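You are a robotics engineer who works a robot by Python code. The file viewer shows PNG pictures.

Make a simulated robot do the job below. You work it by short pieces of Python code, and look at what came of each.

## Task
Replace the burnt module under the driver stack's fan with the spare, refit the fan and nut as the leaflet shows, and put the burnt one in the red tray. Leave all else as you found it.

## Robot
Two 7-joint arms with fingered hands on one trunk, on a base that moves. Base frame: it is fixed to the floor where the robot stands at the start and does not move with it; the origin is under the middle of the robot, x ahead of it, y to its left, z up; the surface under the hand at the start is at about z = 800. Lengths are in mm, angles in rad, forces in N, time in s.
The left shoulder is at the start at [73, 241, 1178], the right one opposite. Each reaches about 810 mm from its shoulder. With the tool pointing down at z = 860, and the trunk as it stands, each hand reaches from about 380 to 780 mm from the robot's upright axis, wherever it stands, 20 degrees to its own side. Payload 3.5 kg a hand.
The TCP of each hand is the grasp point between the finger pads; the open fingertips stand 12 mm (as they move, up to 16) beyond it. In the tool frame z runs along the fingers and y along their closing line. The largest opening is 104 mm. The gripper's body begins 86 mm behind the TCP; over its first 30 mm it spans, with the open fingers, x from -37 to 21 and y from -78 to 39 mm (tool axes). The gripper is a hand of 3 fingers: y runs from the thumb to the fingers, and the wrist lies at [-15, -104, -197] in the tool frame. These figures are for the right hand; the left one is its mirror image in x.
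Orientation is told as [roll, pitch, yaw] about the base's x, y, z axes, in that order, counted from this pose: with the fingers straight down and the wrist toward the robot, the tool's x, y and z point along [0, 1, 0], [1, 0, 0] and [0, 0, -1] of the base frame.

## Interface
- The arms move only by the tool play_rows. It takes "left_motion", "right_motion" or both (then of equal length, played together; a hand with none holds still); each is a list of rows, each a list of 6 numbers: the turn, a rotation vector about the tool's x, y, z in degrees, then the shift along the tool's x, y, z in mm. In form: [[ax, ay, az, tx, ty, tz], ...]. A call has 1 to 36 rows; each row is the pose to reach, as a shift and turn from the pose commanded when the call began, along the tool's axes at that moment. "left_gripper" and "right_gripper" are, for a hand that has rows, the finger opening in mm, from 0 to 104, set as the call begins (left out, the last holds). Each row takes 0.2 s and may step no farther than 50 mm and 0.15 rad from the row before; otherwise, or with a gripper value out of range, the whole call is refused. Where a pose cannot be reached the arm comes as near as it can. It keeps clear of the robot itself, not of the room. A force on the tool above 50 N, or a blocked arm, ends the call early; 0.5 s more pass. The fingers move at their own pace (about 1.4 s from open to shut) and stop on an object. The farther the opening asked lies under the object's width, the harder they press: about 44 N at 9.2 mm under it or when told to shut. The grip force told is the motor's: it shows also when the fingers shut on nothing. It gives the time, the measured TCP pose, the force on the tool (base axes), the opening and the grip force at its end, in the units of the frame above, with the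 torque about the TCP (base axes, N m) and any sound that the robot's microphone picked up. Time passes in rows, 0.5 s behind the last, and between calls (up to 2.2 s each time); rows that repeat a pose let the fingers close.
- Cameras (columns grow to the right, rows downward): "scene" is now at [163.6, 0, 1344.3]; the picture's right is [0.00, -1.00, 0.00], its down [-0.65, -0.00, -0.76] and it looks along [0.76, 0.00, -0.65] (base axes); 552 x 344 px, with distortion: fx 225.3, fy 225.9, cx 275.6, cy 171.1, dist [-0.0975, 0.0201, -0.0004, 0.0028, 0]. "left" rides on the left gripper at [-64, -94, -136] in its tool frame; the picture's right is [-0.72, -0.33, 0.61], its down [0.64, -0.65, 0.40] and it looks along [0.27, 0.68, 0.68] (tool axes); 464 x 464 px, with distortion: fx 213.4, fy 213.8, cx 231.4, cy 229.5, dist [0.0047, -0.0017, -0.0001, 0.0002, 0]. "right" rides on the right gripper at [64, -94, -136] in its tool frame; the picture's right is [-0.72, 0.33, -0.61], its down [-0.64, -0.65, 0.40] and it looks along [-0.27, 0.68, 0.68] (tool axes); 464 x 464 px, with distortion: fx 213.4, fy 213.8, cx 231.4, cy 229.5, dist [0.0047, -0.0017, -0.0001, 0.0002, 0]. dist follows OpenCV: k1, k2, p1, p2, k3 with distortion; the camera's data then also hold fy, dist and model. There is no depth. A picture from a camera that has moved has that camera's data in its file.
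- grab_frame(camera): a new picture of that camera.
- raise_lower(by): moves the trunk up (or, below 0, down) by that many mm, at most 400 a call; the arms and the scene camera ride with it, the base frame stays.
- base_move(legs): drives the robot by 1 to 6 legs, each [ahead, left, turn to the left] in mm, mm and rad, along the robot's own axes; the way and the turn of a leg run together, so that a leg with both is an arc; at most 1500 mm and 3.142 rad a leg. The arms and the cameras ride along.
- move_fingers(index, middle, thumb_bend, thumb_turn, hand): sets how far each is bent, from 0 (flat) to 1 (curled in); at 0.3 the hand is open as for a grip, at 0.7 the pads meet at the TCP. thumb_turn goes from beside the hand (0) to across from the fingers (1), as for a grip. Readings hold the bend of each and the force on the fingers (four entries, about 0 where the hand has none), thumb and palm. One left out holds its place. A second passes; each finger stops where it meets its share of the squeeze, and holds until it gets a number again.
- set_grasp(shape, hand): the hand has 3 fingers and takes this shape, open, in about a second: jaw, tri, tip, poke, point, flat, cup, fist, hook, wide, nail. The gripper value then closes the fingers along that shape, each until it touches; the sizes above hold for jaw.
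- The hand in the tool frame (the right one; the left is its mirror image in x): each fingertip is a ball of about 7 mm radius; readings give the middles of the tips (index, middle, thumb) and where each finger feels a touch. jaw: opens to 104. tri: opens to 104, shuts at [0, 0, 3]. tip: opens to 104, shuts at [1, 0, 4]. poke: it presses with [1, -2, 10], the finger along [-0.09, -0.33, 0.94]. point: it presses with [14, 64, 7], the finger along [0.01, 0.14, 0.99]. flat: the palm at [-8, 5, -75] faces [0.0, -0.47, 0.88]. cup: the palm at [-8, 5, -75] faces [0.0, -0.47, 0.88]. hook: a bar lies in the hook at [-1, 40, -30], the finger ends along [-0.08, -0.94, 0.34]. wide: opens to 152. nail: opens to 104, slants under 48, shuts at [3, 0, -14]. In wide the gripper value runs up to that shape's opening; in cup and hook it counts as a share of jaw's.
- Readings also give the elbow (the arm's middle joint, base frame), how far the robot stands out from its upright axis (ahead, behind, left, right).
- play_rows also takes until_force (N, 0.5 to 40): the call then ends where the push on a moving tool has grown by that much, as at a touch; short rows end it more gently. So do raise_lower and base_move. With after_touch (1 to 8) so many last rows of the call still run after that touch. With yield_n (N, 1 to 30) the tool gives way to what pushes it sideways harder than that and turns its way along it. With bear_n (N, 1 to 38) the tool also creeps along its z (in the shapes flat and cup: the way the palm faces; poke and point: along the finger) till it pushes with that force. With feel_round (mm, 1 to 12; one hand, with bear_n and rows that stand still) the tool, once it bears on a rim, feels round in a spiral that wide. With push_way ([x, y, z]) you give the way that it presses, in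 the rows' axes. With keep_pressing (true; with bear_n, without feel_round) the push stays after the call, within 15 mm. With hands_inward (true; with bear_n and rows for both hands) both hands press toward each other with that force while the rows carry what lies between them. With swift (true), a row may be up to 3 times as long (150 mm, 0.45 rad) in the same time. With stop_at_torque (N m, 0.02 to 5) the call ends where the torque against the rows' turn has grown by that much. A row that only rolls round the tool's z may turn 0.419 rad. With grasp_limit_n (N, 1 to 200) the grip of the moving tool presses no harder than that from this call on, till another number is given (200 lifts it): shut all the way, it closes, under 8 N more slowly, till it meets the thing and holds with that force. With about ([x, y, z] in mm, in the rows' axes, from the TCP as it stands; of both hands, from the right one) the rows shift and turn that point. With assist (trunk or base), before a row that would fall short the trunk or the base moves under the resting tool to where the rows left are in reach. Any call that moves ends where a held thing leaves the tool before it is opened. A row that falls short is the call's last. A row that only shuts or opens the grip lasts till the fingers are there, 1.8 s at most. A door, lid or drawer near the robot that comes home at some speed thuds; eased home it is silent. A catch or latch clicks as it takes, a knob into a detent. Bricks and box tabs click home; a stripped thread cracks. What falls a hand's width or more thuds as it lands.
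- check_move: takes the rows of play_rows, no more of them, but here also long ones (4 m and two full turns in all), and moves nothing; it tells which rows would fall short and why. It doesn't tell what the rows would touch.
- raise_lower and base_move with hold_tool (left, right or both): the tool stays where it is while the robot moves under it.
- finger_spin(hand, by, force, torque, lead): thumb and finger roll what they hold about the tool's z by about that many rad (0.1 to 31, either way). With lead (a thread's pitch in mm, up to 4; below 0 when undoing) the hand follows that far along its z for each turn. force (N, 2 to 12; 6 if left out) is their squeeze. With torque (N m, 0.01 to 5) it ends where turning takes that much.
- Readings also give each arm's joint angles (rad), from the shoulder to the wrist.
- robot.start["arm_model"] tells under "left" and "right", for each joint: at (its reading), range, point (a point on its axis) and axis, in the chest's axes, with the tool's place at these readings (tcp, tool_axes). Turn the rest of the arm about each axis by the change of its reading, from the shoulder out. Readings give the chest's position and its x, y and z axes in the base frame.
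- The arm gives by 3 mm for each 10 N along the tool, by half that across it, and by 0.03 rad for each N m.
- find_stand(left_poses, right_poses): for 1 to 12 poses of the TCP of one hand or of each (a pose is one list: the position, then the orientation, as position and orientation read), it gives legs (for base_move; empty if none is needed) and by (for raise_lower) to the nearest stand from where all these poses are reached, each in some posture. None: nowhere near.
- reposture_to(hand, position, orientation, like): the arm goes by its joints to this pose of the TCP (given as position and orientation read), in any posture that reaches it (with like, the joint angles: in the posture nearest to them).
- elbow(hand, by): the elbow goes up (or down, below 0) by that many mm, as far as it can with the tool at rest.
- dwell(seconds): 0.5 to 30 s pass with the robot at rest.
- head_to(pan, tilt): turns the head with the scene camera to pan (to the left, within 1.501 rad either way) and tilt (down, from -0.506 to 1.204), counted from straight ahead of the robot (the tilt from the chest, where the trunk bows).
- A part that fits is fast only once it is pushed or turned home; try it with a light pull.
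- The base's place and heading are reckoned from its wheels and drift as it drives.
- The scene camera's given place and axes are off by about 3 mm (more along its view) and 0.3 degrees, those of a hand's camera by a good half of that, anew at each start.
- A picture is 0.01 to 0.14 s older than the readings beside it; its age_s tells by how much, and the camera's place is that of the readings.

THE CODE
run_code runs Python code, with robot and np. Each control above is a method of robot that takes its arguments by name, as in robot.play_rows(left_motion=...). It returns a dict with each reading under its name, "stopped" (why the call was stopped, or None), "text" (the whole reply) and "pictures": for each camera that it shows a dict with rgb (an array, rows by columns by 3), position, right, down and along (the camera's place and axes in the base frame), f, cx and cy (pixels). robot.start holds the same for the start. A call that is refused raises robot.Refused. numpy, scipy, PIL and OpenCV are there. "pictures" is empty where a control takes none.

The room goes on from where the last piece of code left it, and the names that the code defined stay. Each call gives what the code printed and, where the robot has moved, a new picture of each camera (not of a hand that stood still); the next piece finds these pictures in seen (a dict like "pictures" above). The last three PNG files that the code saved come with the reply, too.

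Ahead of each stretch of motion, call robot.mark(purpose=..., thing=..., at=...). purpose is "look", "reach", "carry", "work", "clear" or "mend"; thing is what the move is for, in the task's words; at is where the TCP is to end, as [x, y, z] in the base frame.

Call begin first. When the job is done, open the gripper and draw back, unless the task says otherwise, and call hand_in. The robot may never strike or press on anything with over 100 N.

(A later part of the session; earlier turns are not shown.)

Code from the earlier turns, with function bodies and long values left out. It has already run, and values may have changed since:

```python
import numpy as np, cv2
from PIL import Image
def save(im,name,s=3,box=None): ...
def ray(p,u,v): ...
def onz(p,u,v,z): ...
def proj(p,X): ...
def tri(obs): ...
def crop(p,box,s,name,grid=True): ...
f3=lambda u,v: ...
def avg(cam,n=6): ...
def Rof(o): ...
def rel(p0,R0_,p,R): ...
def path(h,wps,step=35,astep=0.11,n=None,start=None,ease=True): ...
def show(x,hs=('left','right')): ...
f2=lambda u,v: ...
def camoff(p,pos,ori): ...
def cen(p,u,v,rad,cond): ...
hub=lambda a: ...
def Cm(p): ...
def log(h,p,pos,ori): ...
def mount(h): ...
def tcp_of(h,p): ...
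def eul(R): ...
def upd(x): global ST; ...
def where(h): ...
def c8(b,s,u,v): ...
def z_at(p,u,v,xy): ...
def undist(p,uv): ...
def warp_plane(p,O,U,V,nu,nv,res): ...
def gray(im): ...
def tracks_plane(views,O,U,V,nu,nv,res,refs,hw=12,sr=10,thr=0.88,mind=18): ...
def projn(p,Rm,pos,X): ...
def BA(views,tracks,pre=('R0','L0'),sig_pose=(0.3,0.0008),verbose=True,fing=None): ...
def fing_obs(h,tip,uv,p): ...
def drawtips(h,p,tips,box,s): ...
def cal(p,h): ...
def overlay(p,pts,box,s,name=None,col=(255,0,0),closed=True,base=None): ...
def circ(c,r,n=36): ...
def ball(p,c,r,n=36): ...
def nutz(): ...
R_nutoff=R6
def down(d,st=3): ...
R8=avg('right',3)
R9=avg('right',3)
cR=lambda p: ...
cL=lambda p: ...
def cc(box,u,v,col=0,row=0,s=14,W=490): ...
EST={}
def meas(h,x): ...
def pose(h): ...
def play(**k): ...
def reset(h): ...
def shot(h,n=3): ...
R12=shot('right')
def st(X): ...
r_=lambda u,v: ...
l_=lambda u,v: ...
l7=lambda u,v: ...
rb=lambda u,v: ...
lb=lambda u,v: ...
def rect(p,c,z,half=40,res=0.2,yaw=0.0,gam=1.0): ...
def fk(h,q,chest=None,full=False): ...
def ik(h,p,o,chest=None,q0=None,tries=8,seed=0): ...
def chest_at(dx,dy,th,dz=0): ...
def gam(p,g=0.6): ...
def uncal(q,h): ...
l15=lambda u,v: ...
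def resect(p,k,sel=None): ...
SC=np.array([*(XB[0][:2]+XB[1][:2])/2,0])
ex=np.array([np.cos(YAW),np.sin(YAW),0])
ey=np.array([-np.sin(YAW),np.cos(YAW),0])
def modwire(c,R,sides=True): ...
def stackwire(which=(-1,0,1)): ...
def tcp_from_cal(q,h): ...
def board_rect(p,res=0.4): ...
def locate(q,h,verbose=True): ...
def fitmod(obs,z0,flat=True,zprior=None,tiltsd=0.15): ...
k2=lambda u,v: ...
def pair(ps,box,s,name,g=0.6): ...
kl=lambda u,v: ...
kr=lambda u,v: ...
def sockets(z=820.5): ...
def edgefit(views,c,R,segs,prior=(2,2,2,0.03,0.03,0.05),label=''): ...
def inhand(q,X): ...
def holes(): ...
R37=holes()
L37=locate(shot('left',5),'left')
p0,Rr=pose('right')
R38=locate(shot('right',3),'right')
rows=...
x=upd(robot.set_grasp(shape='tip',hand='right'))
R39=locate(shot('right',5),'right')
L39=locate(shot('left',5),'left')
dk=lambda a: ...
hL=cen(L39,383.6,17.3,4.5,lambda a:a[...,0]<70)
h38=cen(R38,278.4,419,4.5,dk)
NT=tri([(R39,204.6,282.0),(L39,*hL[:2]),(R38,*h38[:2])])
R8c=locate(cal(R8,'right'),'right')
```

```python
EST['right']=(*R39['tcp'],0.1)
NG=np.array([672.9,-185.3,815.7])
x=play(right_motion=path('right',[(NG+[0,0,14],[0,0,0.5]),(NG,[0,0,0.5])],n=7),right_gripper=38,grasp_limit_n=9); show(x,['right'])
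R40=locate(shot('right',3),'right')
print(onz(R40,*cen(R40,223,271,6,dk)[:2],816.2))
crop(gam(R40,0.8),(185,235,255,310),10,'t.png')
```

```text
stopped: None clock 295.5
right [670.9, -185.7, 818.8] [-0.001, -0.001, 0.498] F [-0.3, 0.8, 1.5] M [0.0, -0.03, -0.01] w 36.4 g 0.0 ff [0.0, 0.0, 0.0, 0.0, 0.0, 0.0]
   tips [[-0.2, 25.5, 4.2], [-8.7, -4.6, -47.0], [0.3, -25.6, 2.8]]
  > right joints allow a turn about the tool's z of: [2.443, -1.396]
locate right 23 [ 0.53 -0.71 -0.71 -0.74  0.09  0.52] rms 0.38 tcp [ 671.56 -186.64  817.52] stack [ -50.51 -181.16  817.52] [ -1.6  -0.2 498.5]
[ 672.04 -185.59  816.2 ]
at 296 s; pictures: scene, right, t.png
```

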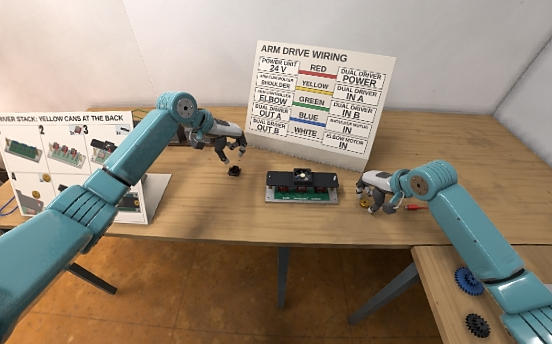

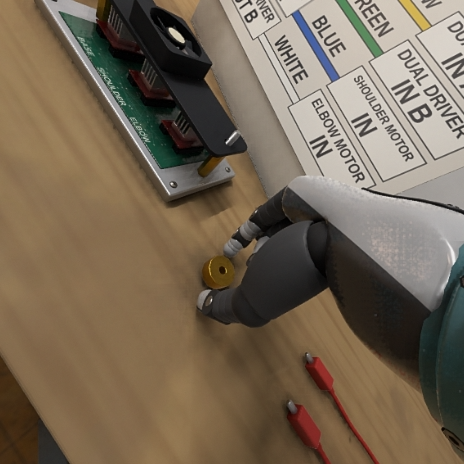

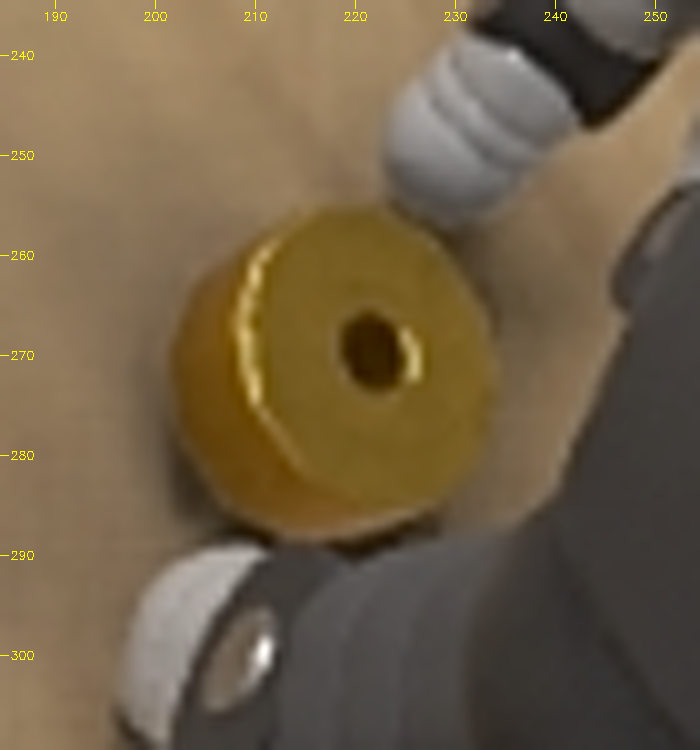

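```python
EST['right']=(*R40['tcp'],0.1); p0,Rr=pose('right')
d=Rr.T@np.array([0.9,1.0,-2.0])
x=play(right_motion=[[0,0,0,*d]],right_gripper=33)
x=play(right_motion=[[0]*6]*3,right_gripper=0,grasp_limit_n=9); show(x,['right'])
R41=locate(shot('right',3),'right')
n0=onz(R41,*cen(R41,223,271,6,dk)[:2],816.2);print(n0,inhand(R41,n0))
pair([R_nutoff,R41],(190,240,250,305),11,'t.png',0.8)
```

```text
stopped: None clock 297.7
right [673.9, -184.4, 816.2] [-0.001, 0.0, 0.498] F [0.7, 0.0, -0.3] M [0.01, 0.0, 0.01] w 22.3 g 8.7 ff [7.6, 0.0, 0.0, 0.1, 7.5, 0.1]
   tips [[0.1, 18.4, 3.4], [-9.3, -4.5, -52.1], [-0.1, -17.3, 1.7]]
  > right joints allow a turn about the tool's z of: [2.443, -1.396]
locate right 23 [ 0.21 -0.48 -1.27 -0.4   0.23  0.32] rms 0.4 tcp [ 673.04 -185.79  814.63] stack [ -48.95 -180.49  814.63] [ -1.6   0.5 498.7]
[ 673.18 -184.96  816.2 ] [ 0.66  0.52 -1.57]
at 298 s; pictures: scene, right, t.png
```

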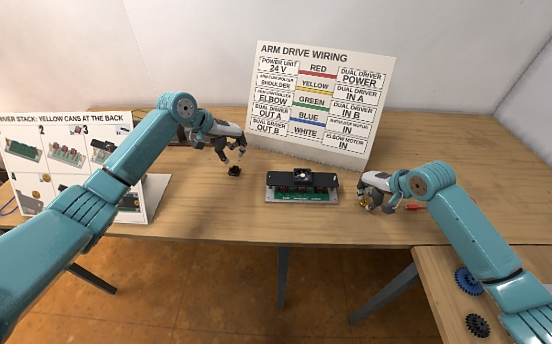

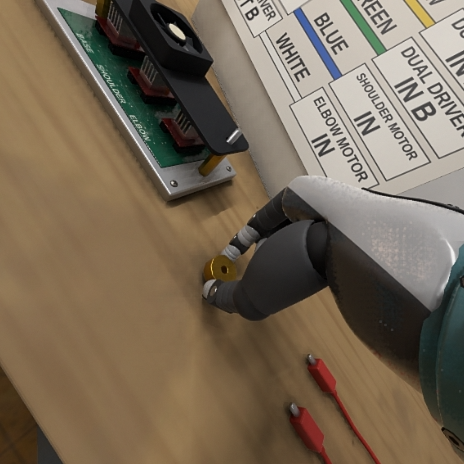

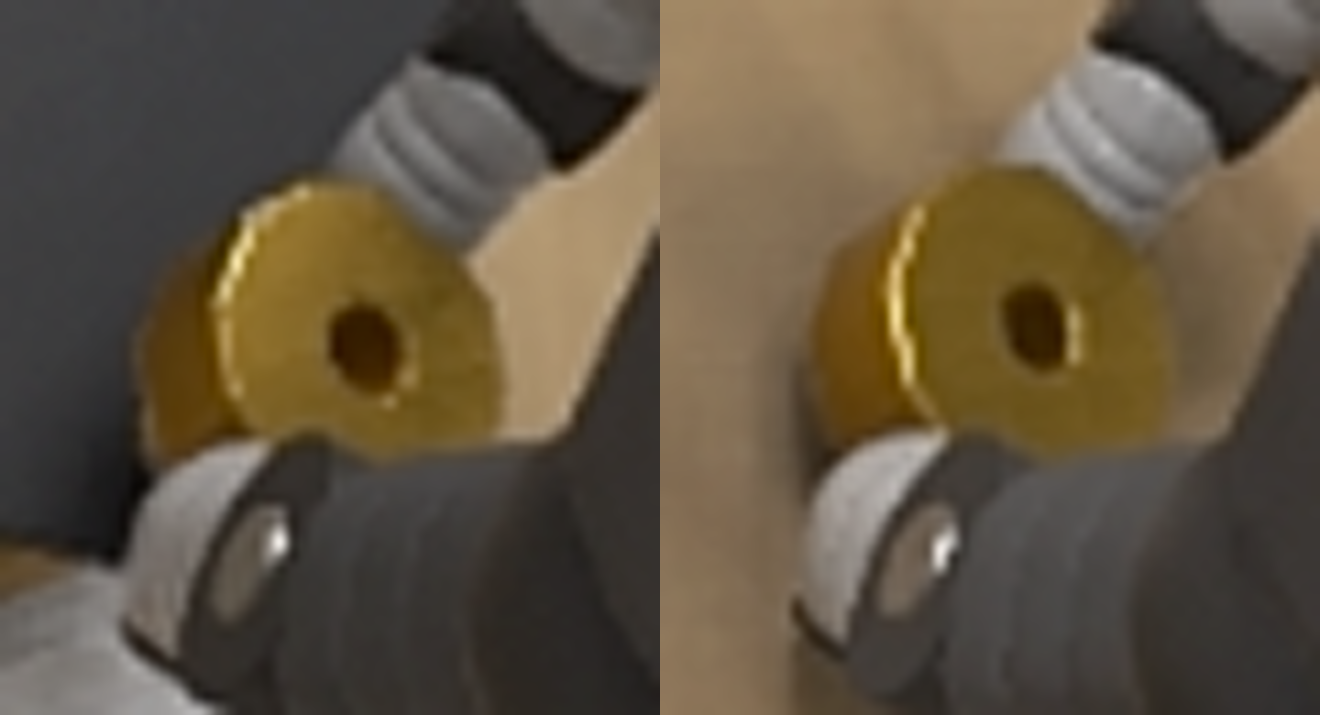

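```python
EST['right']=(*R41['tcp'],0.15); p0,Rr=pose('right')
NH=inhand(R41,n0)
STUD=SC+ex*0.15-ey*92.2; YN=1.25
tg=STUD-Rof([0,0,YN])@[NH[0],NH[1],0]; tg[2]=886.5
robot.mark(purpose="carry",thing="nut",at=[*tg[:2],876])
rows=path('right',[(p0+[0,0,30],[0,0,0.55]),([682,-165,892],[0,0,0.8]),([706,-103,905],[0,0,1.18]),(tg+[0,0,11],[0,0,YN]),(tg,[0,0,YN])],step=20)
x=play(right_motion=rows); show(x,['right'])
R42=locate(shot('right',5),'right');L42=locate(shot('left',5),'left')
p,R=R42['tcp']; print('nut top by hand',st(p+R@NH))
crop(gam(R42,0.8),(175,235,255,310),10,'t.png');crop(gam(L42,0.8),(300,0,360,65),14,'l.png')
```

```text
stopped: None clock 300.6
right [712.0, -90.9, 888.9] [0.001, -0.004, 1.254] F [-0.3, 0.5, -0.3] M [0.01, 0.03, -0.02] w 22.5 g 8.9 ff [7.4, 0.1, 0.0, 0.0, 7.4, 0.1]
   tips [[0.1, 18.4, 3.4], [-7.5, -2.7, -59.0], [-0.1, -17.3, 1.7]]
  > right joints allow a turn about the tool's z of: [2.618, -0.349]
locate right 25 [-0.11  0.15 -2.15  0.41  0.38  0.43] rms 0.32 tcp [711.13 -91.17 887.45] stack [ -0.12 -90.94 887.45] [   2.3   -5.1 1253. ]
locate left 26 [-0.16 -0.94 -0.49 -0.56  0.15  4.82] rms 0.3 tcp [725.16 205.45 888.5 ] stack [ 48.28 202.04 888.5 ] [  -4.3   -6.9 -751.5]
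nut top by hand [ -0.5  -90.19 889.02]
at 301 s; pictures: scene, right, t.png, l.png
```

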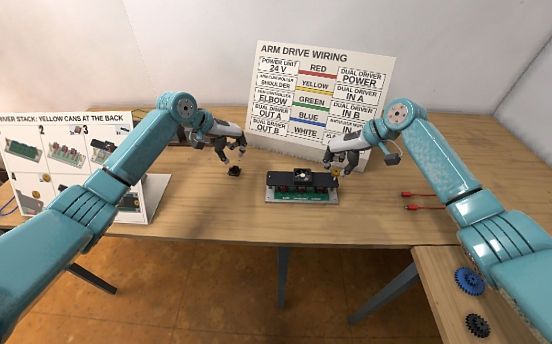

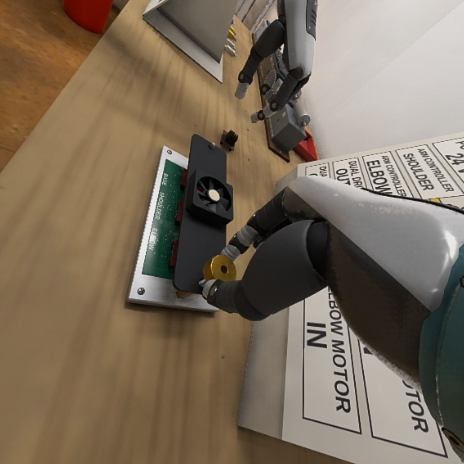

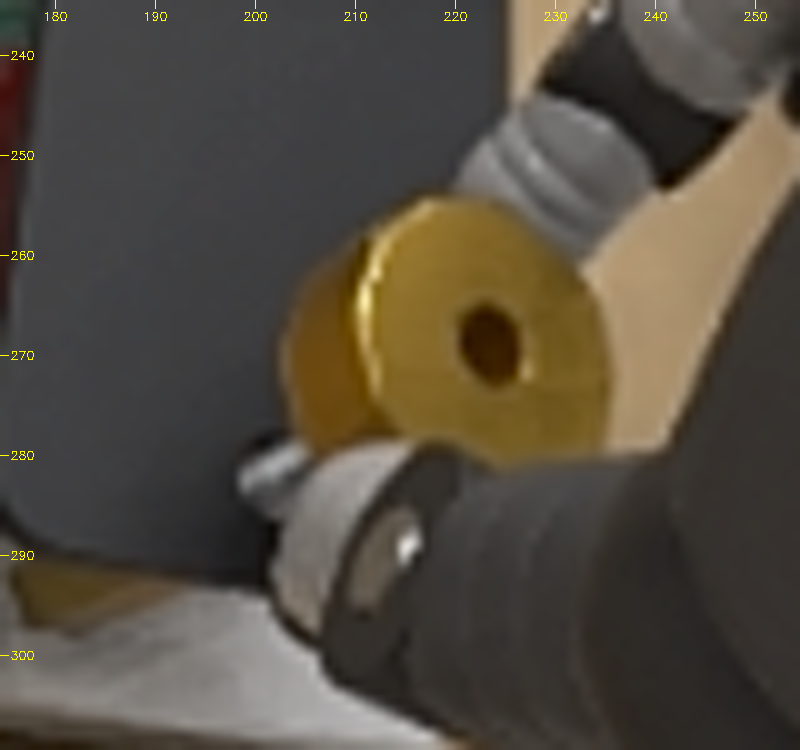

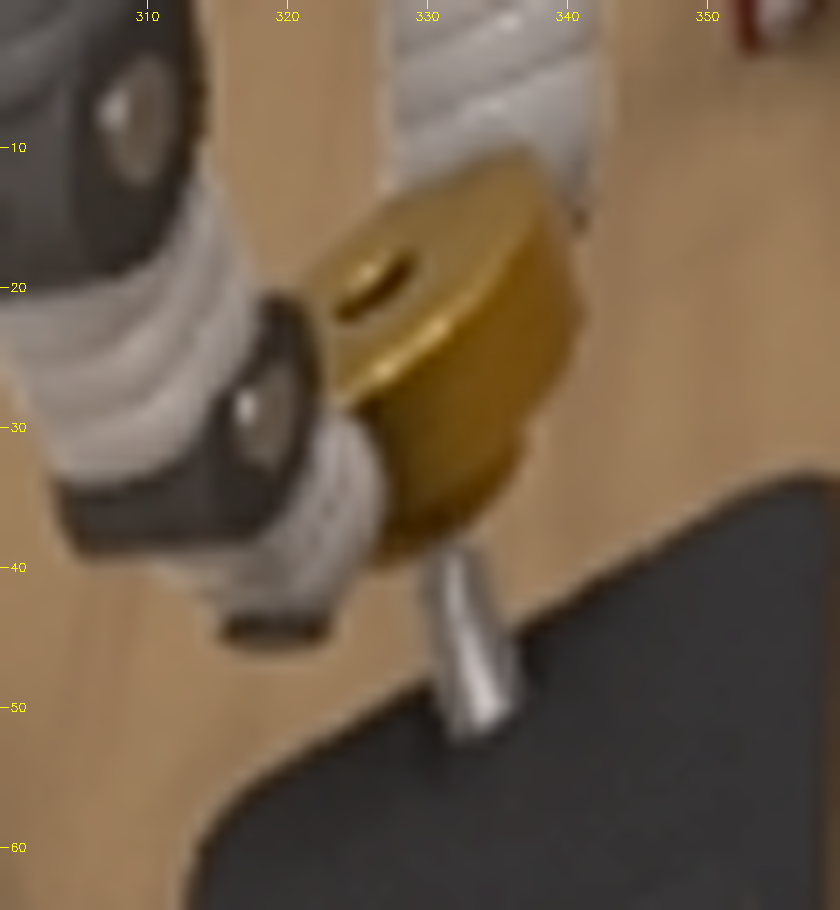

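```python
nt=tri([(R42,223.7,269.0),(L42,326.3,19.8)]);sb=tri([(R42,201.5,282.4),(L42,333.7,50.3)])
print('nut',st(nt[0]),nt[1],'stud base',st(sb[0]),sb[1],'in hand',inhand(R42,nt[0]),NH)
W=[circ(nt[0],12.3),circ(nt[0]-[0,0,12],12.3),circ(nt[0],3),circ(STUD+[0,0,854.7],3),circ(STUD+[0,0,867.3],3)]
a=overlay(gam(R42,0.8),W,(185,240,245,305),12,col=(0,255,255));b=overlay(gam(L42,0.8),W,(300,0,360,65),12,col=(0,255,255));Image.fromarray(np.hstack([a,b])).save('t.png')
```

```text
nut [ -1.1  -90.52 890.13] [0.1, 0.1] stud base [  0.42 -92.35 854.61] [0.5, 0.5] in hand [ 1.06 -0.02 -2.67] [ 0.66  0.52 -1.57]
at 301 s; pictures: t.png
```

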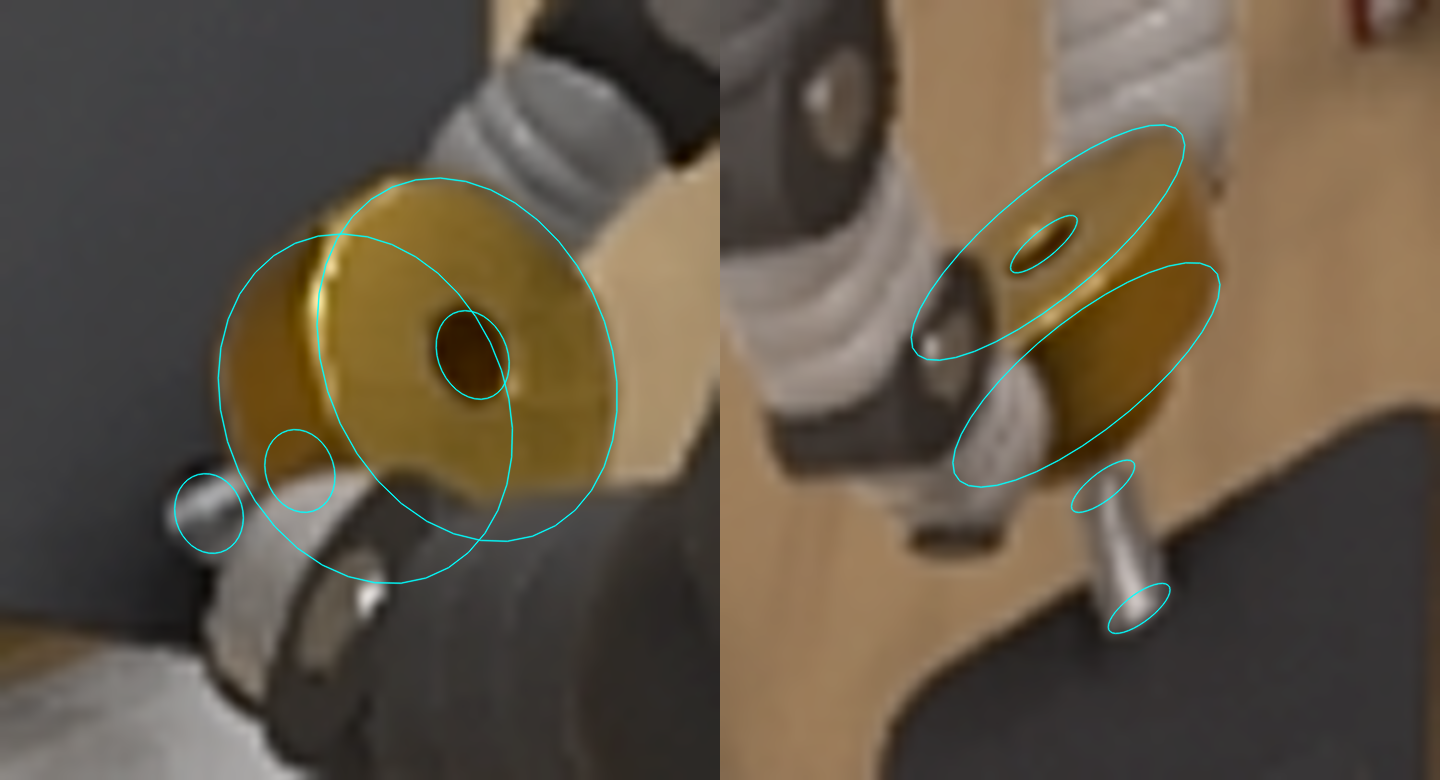

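```python
NH=(inhand(R42,nt[0])*2+NH)/3
EST['right']=(*R42['tcp'],0.1); p0,Rr=pose('right'); o=eul(Rr)
tg=p0+ex*1.0-ey*1.5+[0,0,-3]
x=play(right_motion=path('right',[(tg,[0,-0.002,o[2]])],n=3),until_force=3); show(x,['right'])
def nutsee():
    q=locate(shot('right',5),'right');l=locate(shot('left',5),'left');p,R=q['tcp'];X=p+R@NH
    u=proj(q,X)[0];w=proj(l,X)[0]
    a=cen(q,*u,6,lambda a:a[...,0]<0.62*np.median(a[int(u[1])-7:int(u[1])+8,int(u[0])-7:int(u[0])+8,0]))
    print('by hand',st(X),'px',u,a)
    W=[circ(X,12.3),circ(X-[0,0,12],12.3),circ(X,3),circ(STUD+[0,0,854.7],3)]
    Image.fromarray(np.hstack([overlay(gam(q,0.8),W,(185,240,245,305),12,col=(0,255,255)),overlay(gam(l,0.8),W,(300,0,360,65),12,col=(0,255,255))])).save('t.png')
    return q,l
R43,L43=nutsee()
```

```text
stopped: None clock 301.4
right [713.1, -93.2, 885.9] [-0.003, 0.004, 1.252] F [-0.2, -0.4, -0.9] M [0.01, -0.03, -0.01] w 22.5 g 8.8 ff [7.3, 0.0, 0.0, 0.0, 7.4, 0.0]
   tips [[0.1, 18.4, 3.4], [-7.5, -2.7, -59.0], [-0.1, -17.3, 1.7]]
  > right joints allow a turn about the tool's z of: [2.618, -0.349]
locate right 24 [ 1.08  0.28 -1.18  0.43 -0.08 -0.47] rms 0.3 tcp [713.63 -92.49 883.63] stack [  2.21 -92.54 883.63] [  -0.5   -0.6 1252. ]
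locate left 26 [-0.31 -0.93 -0.39 -0.54  0.21  5.3 ] rms 0.29 tcp [725.01 205.52 888.59] stack [ 48.14 202.13 888.59] [  -4.3   -6.8 -751.1]
by hand [  1.43 -92.01 885.94] px [223.82 269.06] (np.float64(223.6216216216216), np.float64(269.1081081081081), np.int64(37))
at 301 s; pictures: scene, right, t.png
```

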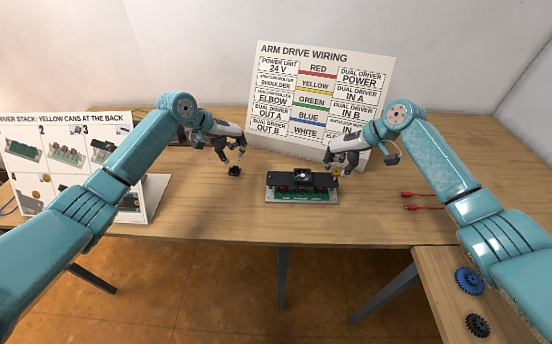

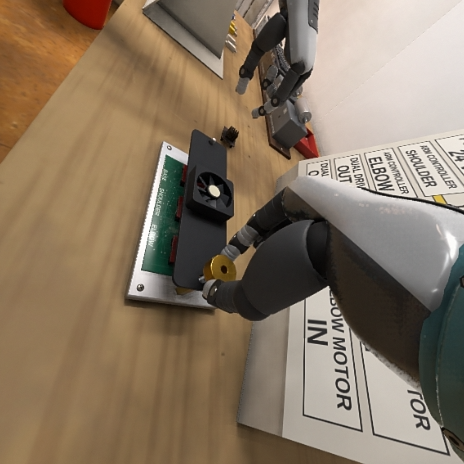

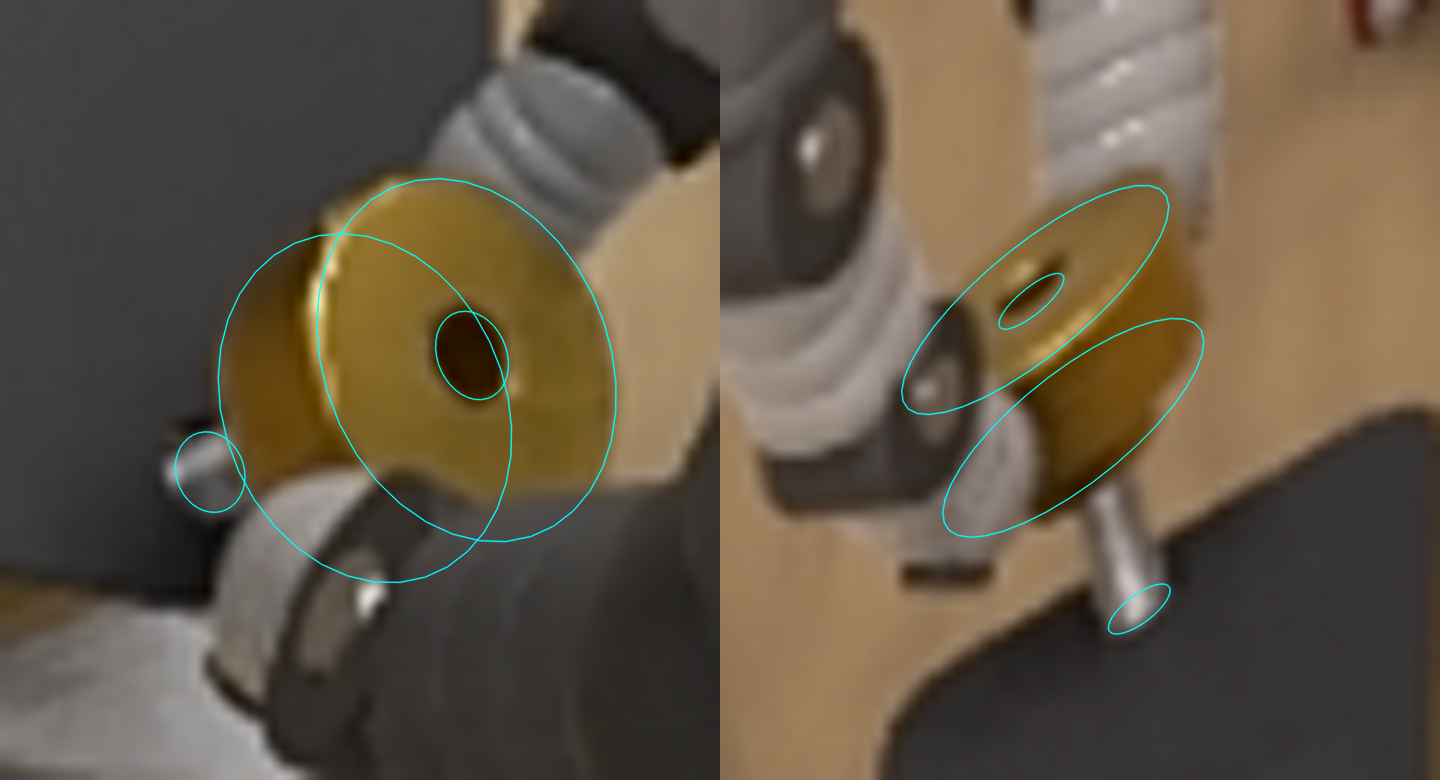

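```python
nt=tri([(R43,223.65,269.1),(L43,325.4,23.3)]); s=st(nt[0]); print(s,nt[1])
EST['right']=(*R43['tcp'],0.1); p0,Rr=pose('right')
corr=0.6*(ex*(0.3-s[0])+ey*(-92.3-s[1])); print(corr)
rows=[[0,0,0,*(Rr.T@(corr*min(1,(i+1)/1)+[0,0,-1.0*(i+1)]))] for i in range(16)]
robot.mark(purpose="work",thing="nut",at=[711.7,-92.5,871])
x=play(right_motion=rows,until_force=3.5); show(x,['right'])
R44,L44=nutsee()
```

```text
[  0.95 -92.41 886.77] [0.2, 0.2]
[-0.39  0.02  0.  ]
stopped: stopped in row 14 (right hand): the force on the tool changed by as much as was asked; the commanded pose now lies on the row's line, as far along as the tool got clock 304.6
right [713.7, -92.2, 875.0] [-0.003, 0.004, 1.252] F [0.0, -0.1, 0.7] M [-0.01, 0.0, 0.0] w 21.0 g 9.1 ff [7.5, 0.0, 0.0, 0.0, 7.7, 0.1]
   tips [[-0.9, 16.1, 4.2], [-7.5, -2.7, -59.0], [1.6, -16.4, 3.3]]
  > right joints allow a turn about the tool's z of: [2.618, -0.349]
  > stopped in row 14 (right hand): the force on the tool changed by as much as was asked; the commanded pose now lies on the row's line, as far along as the tool got
locate right 25 [ 0.82  0.07 -1.01  0.27 -0.01  0.52] rms 0.31 tcp [713.24 -92.95 873.99] stack [  1.77 -92.95 873.99] [  -2.3    3.4 1251.8]
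locate left 26 [-0.33 -0.96 -0.44 -0.56  0.23  5.18] rms 0.26 tcp [724.98 205.47 888.53] stack [ 48.11 202.09 888.53] [  -4.3   -6.8 -751.2]
by hand [  0.99 -92.4  876.29] px [223.88 269.03] (np.float64(223.24324324324326), np.float64(269.1621621621622), np.int64(37))
at 305 s; pictures: scene, right, t.png
```

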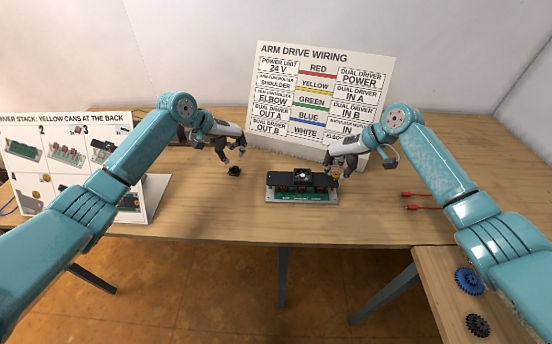

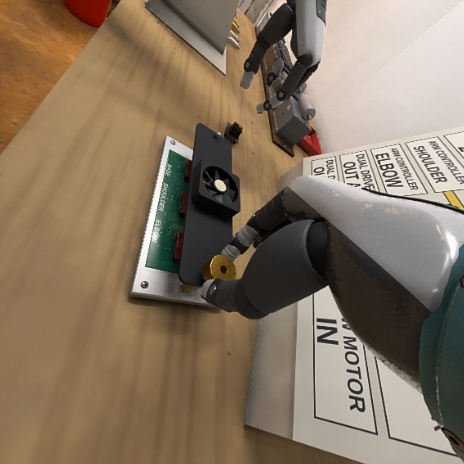

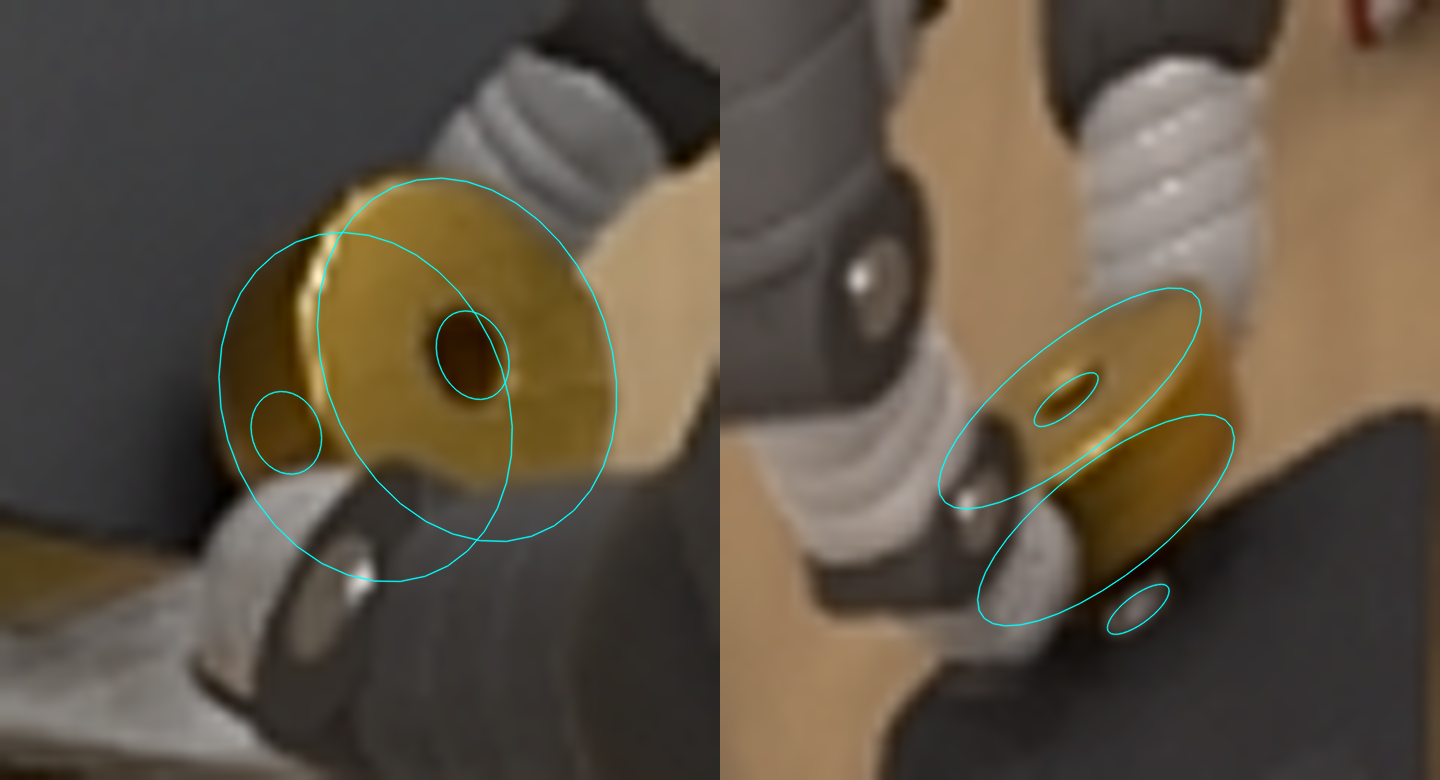

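```python
x=upd(robot.finger_spin(hand='right',by=31,lead=1.0)); show(x,['right']); reset('right')
def nutheight():
    l=locate(shot('left',6),'left',False); q=locate(shot('right',3),'right')
    a=l['rgb'].astype(float); best=None
    w=proj(l,STUD+[0,0,875])[0]; u,v,n=cen(l,w[0],w[1],4.2,lambda a:a[...,0]<0.72*np.median(a[int(w[1])-3:int(w[1])+4,int(w[0])-3:int(w[0])+4,0]))
    X=z_at(l,u,v,STUD[:2]); print('hole px',round(u,2),round(v,2),n,'z',X)
    W=[circ(STUD+[0,0,872.9],12.3),circ(STUD+[0,0,872.9],3)]
    Image.fromarray(np.hstack([overlay(gam(q,0.8),W,(185,240,245,305),12,col=(0,255,255)),overlay(gam(l,0.8),W,(300,0,360,65),12,col=(0,255,255))])).save('t.png')
    return q,l
R45,L45=nutheight()
```

```text
stopped: the grip shut on nothing clock 379.3
right [722.5, -79.5, 872.2] [0.008, -0.011, -0.363] F [1.2, 2.6, 1.0] M [-0.01, -0.01, -0.01] w 5.0 g 0.1 ff [0.0, 0.1, 0.0, 0.1, 3.3, 0.0]
   tips [[2.2, 0.8, 2.7], [-8.2, -2.6, -56.2], [3.3, -11.5, 2.5]]
  > fingers rolled: 23.806
  > strokes: 31
  > stopped: the grip shut on nothing
locate right 18 [ 0.55 -1.25 -0.66 -0.08 -0.2  -1.18] rms 0.18 tcp [722.81 -81.32 871.07] stack [ 12.63 -82.51 871.07] [   7.1  -10.6 -364. ]
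code9:15: RuntimeWarning: Mean of empty slice.
  m=((xx-u)**2+(yy-v)**2<rad**2)&cond(a); return xx[m].mean(),yy[m].mean(),m.sum()
numpy/_core/_methods.py:144: RuntimeWarning: invalid value encountered in scalar divide
  ret = ret.dtype.type(ret / rcount)
hole px nan nan 0 z [nan nan nan]
at 379 s; pictures: scene, right, t.png
```

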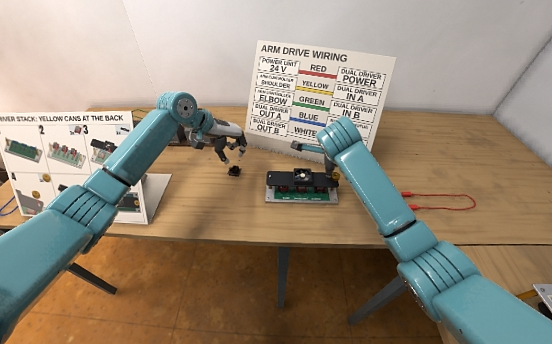

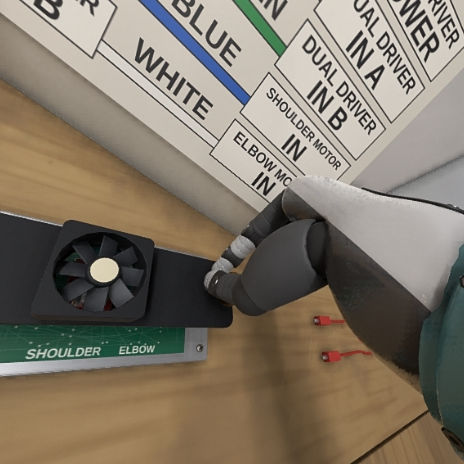

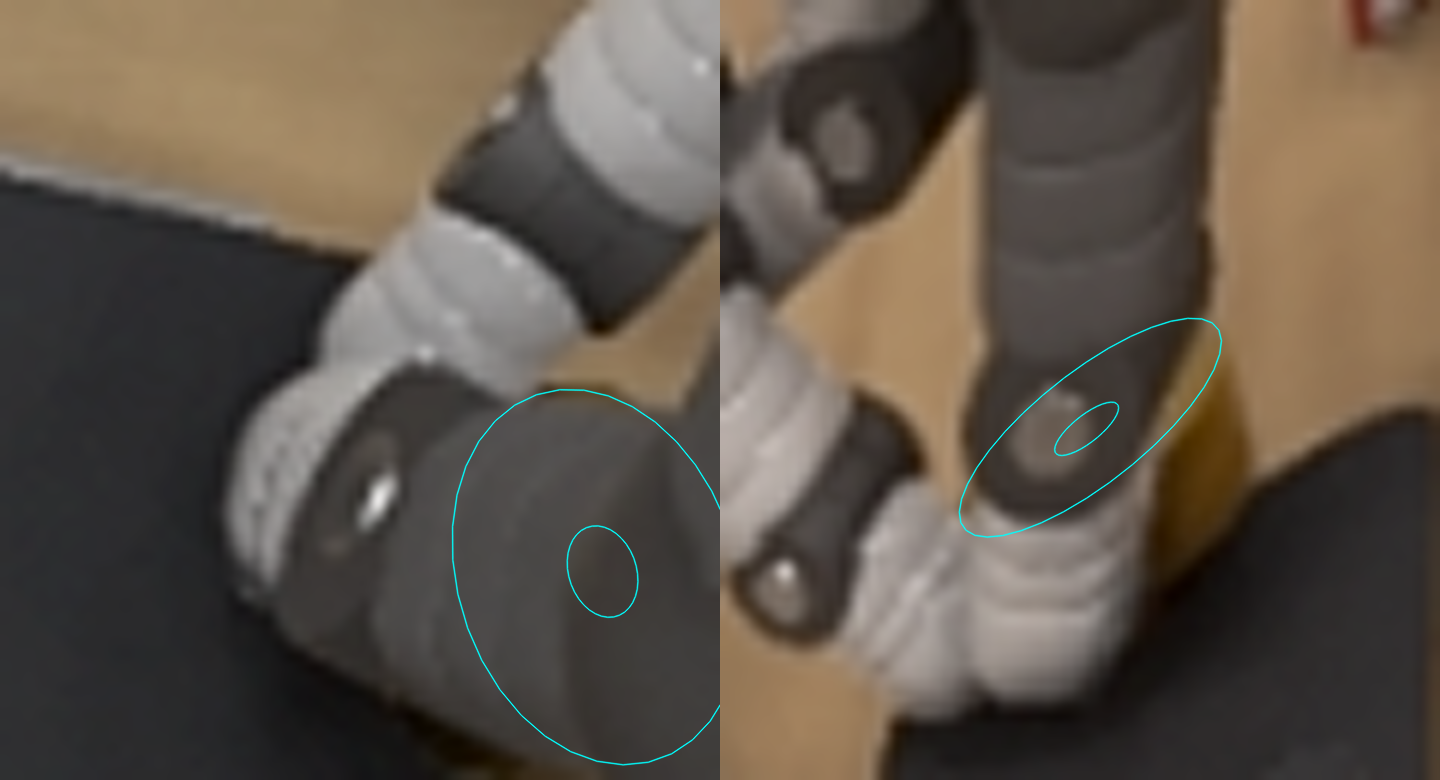

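```python
save(L45['rgb'],'l0.png',2)
print(x['text'])
EST['right']=(*R45['tcp'],0.2); p0,Rr=pose('right')
robot.mark(purpose="mend",thing="nut",at=[711.7,-92.5,892])
o=[0,0,0.4]
rows=path('right',[(p0+Rr@[2.5,0,-4],eul(Rr)),(p0+Rr@[2.5,0,-18],[0,0,-0.3]),(STUD+[0,0,894],o)],step=8,astep=0.12)
x=play(right_motion=rows,right_gripper=40); show(x,['right'])
R46,L46=nutheight()
save(R46['rgb'],'r0.png',2)
```

```text
clock: 379.3
left_position: [725.4, 206.8, 889.1]
left_orientation: [-0.005, -0.006, -0.748]
left_force: [0.0, 0.0, 0.7]
left_mean force: [-0.11, -0.29, 0.01]
left_moment: [0.02, -0.01, -0.02]
left_grip_width: 33.6
left_grasp_force: 0.3
left_shape: tip
left_bend: [0.58, 0.93, 0.57, 1.0]
left_finger forces: [0.1, 0.0, 0.1, 0.0, 0.0, 0.0]
left_fingertips: [[-1.4, 23.4, 3.7], [7.8, -4.6, -46.5], [-0.4, -22.9, 1.6]]
left_joint angles: [1.016, 0.49, -0.583, 1.306, 1.026, -1.269, -0.375]
left_elbow: [400.4, 369.1, 1017.2]
right_position: [722.5, -79.5, 872.2]
right_orientation: [0.008, -0.011, -0.363]
right_force: [1.2, 2.6, 1.0]
right_mean force: [1.7, 3.75, -0.03]
right_moment: [-0.01, -0.01, -0.01]
right_grip_width: 5.0
right_grasp_force: 0.1
right_shape: tip
right_bend: [0.71, 0.99, 0.65, 1.0]
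right_finger forces: [0.0, 0.1, 0.0, 0.1, 3.3, 0.0]
right_fingertips: [[2.2, 0.8, 2.7], [-8.2, -2.6, -56.2], [3.3, -11.5, 2.5]]
right_touch: [-, -, [-1.2, -8.6, 0.9]]
right_joint angles: [0.948, -0.01, -0.661, 1.323, -0.07, -1.595, 0.948]
right_elbow: [405.6, -219.7, 984.1]
trunk travel left (down, up): [-276.0, 478.0]
robot x, y, heading: [101.7, 2.4, -0.001]
stands out: [670.0, 240.0, 443.0, 304.0]
chest position: [153.9, -1.4, 1181.8]
chest axes: [[0.989, -0.0014, -0.1476], [0.0013, 1.0, -0.0003], [0.1476, 0.0001, 0.9891]]
head pan, tilt: [0.152, 0.798]
fingers rolled: 23.806
strokes: 31
stopped: the grip shut on nothing
stopped: None clock 382.0
right [711.0, -91.7, 895.1] [-0.005, -0.003, 0.394] F [0.5, 0.5, -0.2] M [-0.04, -0.01, -0.04] w 40.1 g 0.1 ff [0.0, 0.1, 0.0, 0.0, 0.0, 0.1]
   tips [[-0.4, 27.1, 4.2], [-7.9, -4.0, -46.3], [-0.1, -27.4, 2.8]]
  > right joints allow a turn about the tool's z of: [1.745, -1.222]
locate right 24 [ 0.48 -1.36 -0.65 -0.17 -0.06  0.9 ] rms 0.17 tcp [712.32 -93.77 893.68] stack [  0.76 -93.65 893.68] [ -4.   -2.4 396.7]
hole px 330.22 35.89 9 z [711.52 -92.4  872.13]
at 382 s; pictures: scene, right, l0.png, t.png, r0.png
```

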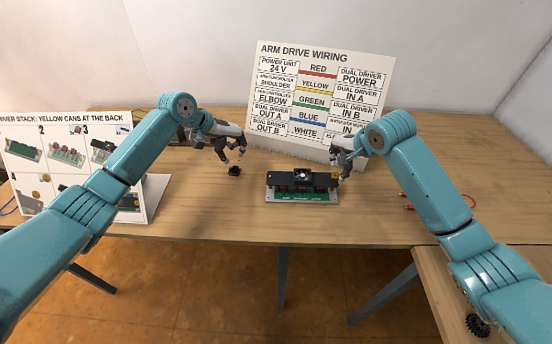

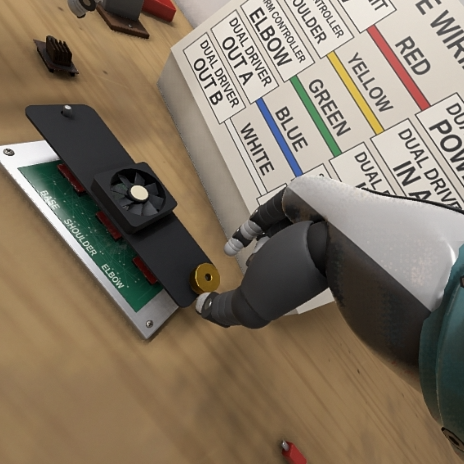

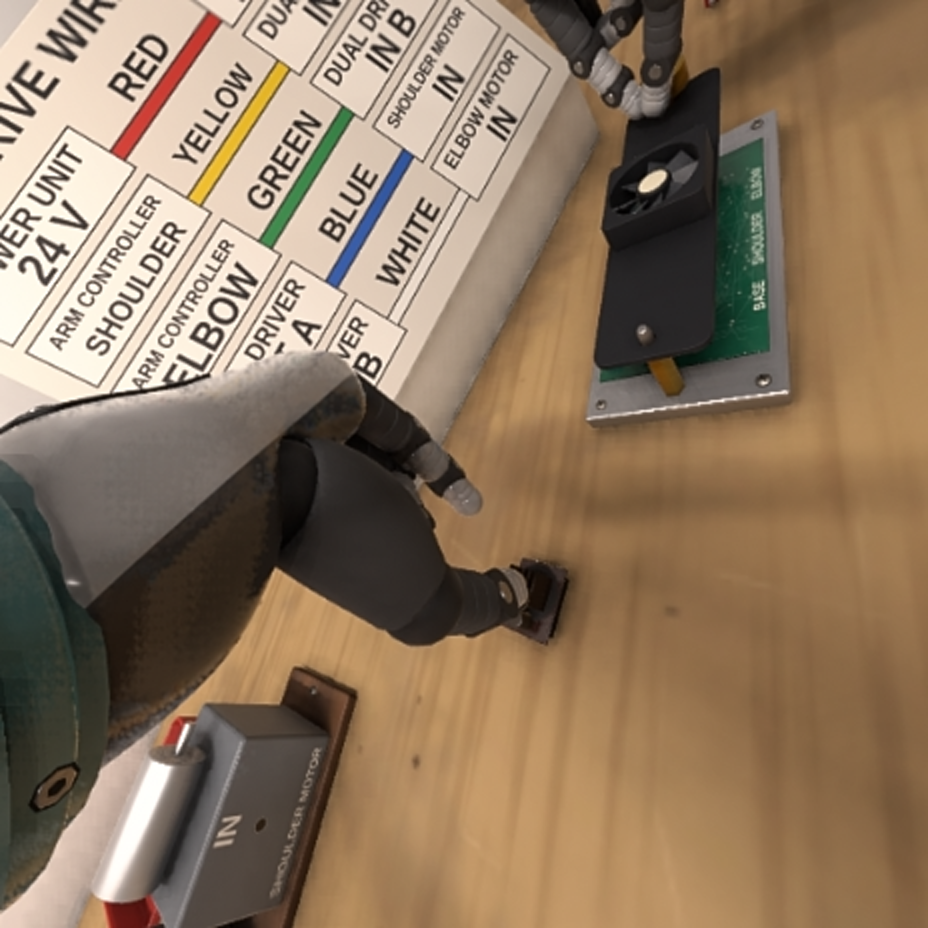

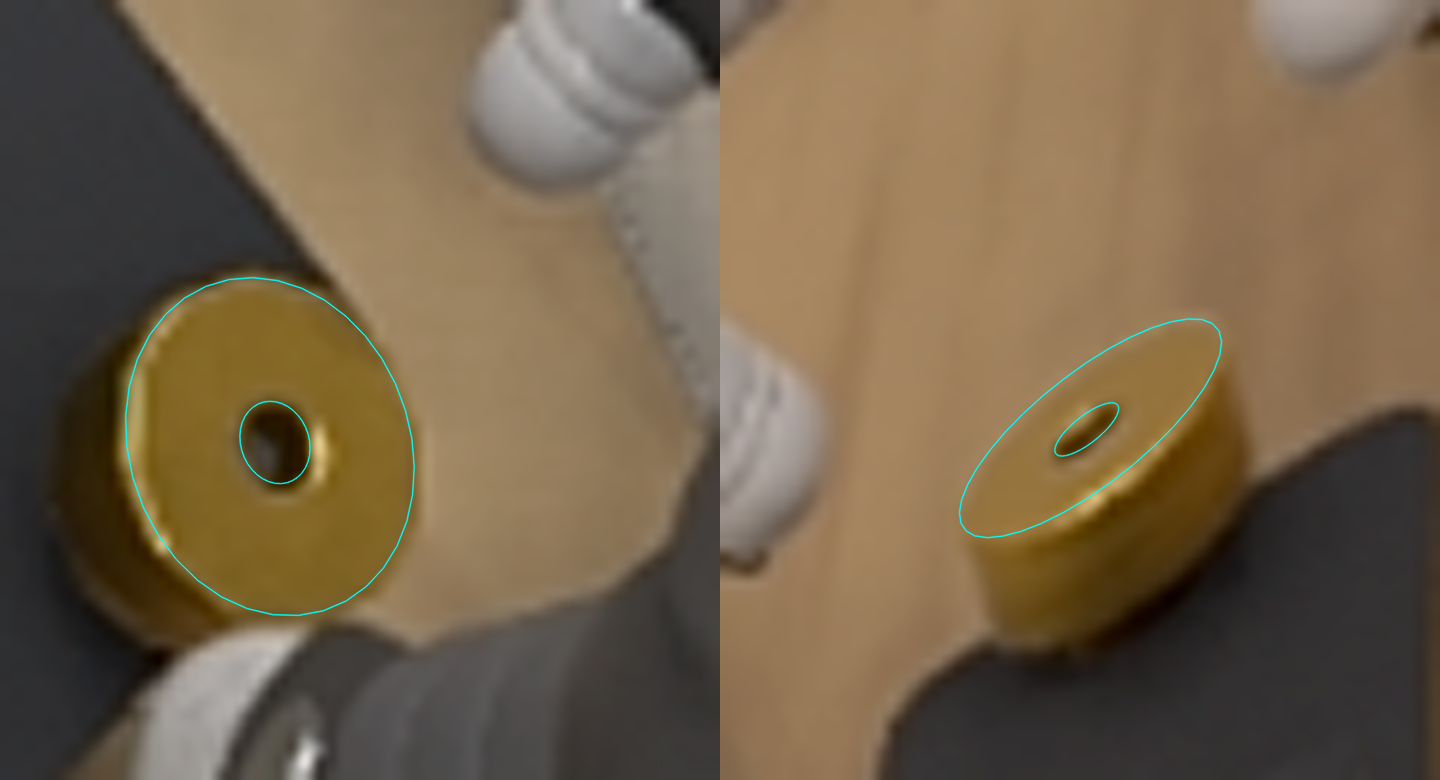

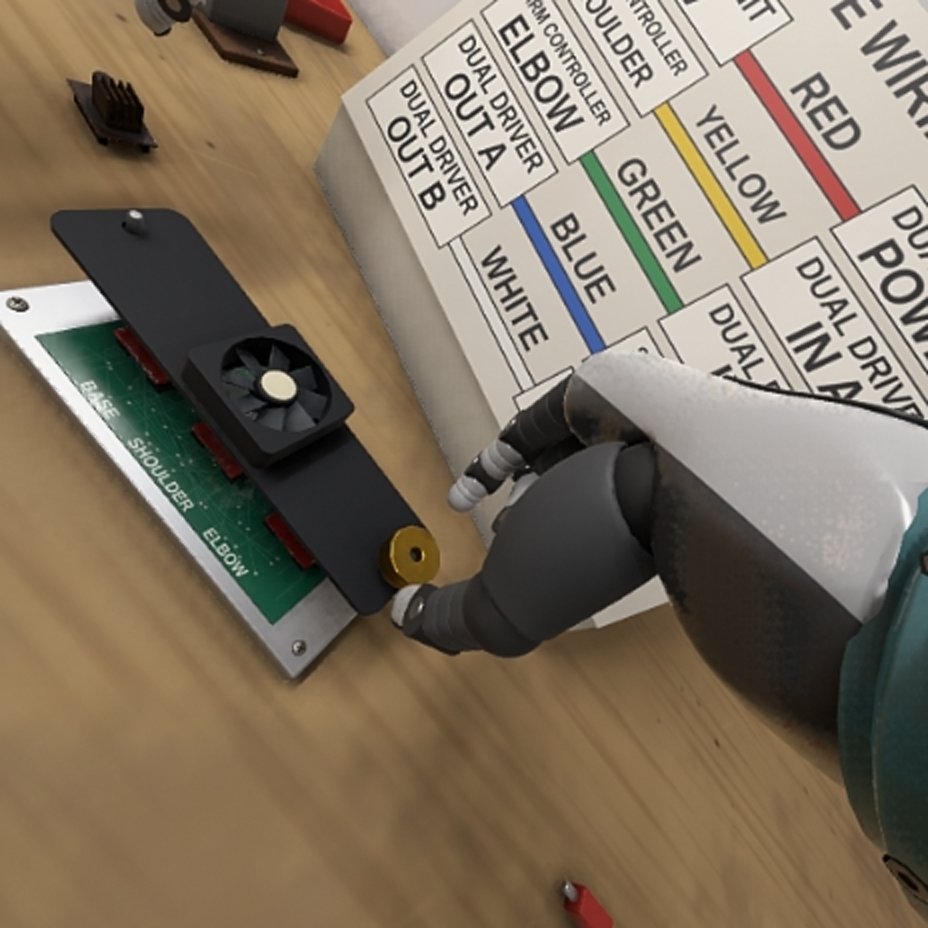

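```python
EST['right']=(*R46['tcp'],0.1)
tg=STUD+[0.1,0,872.0]
robot.mark(purpose="work",thing="nut",at=tg.tolist())
x=play(right_motion=path('right',[(tg+[0,0,10],[0,0,0.55]),(tg,[0,0,0.6])],n=5),right_gripper=36)
R47=locate(shot('right',3),'right'); print('nut in hand',inhand(R47,STUD+[0,0,872.9]))
d=inhand(R47,STUD+[0,0,872.9]); 
crop(gam(R47,0.8),(185,235,255,310),10,'t.png')
```

```text
locate right 26 [-0.02 -0.52 -0.11  1.62  0.29  0.83] rms 0.28 tcp [711.06 -92.44 871.84] stack [ -0.34 -92.19 871.84] [  3.2   0.5 601.5]
nut in hand [-0.23  0.43 -1.06]
at 383 s; pictures: scene, right, t.png
```

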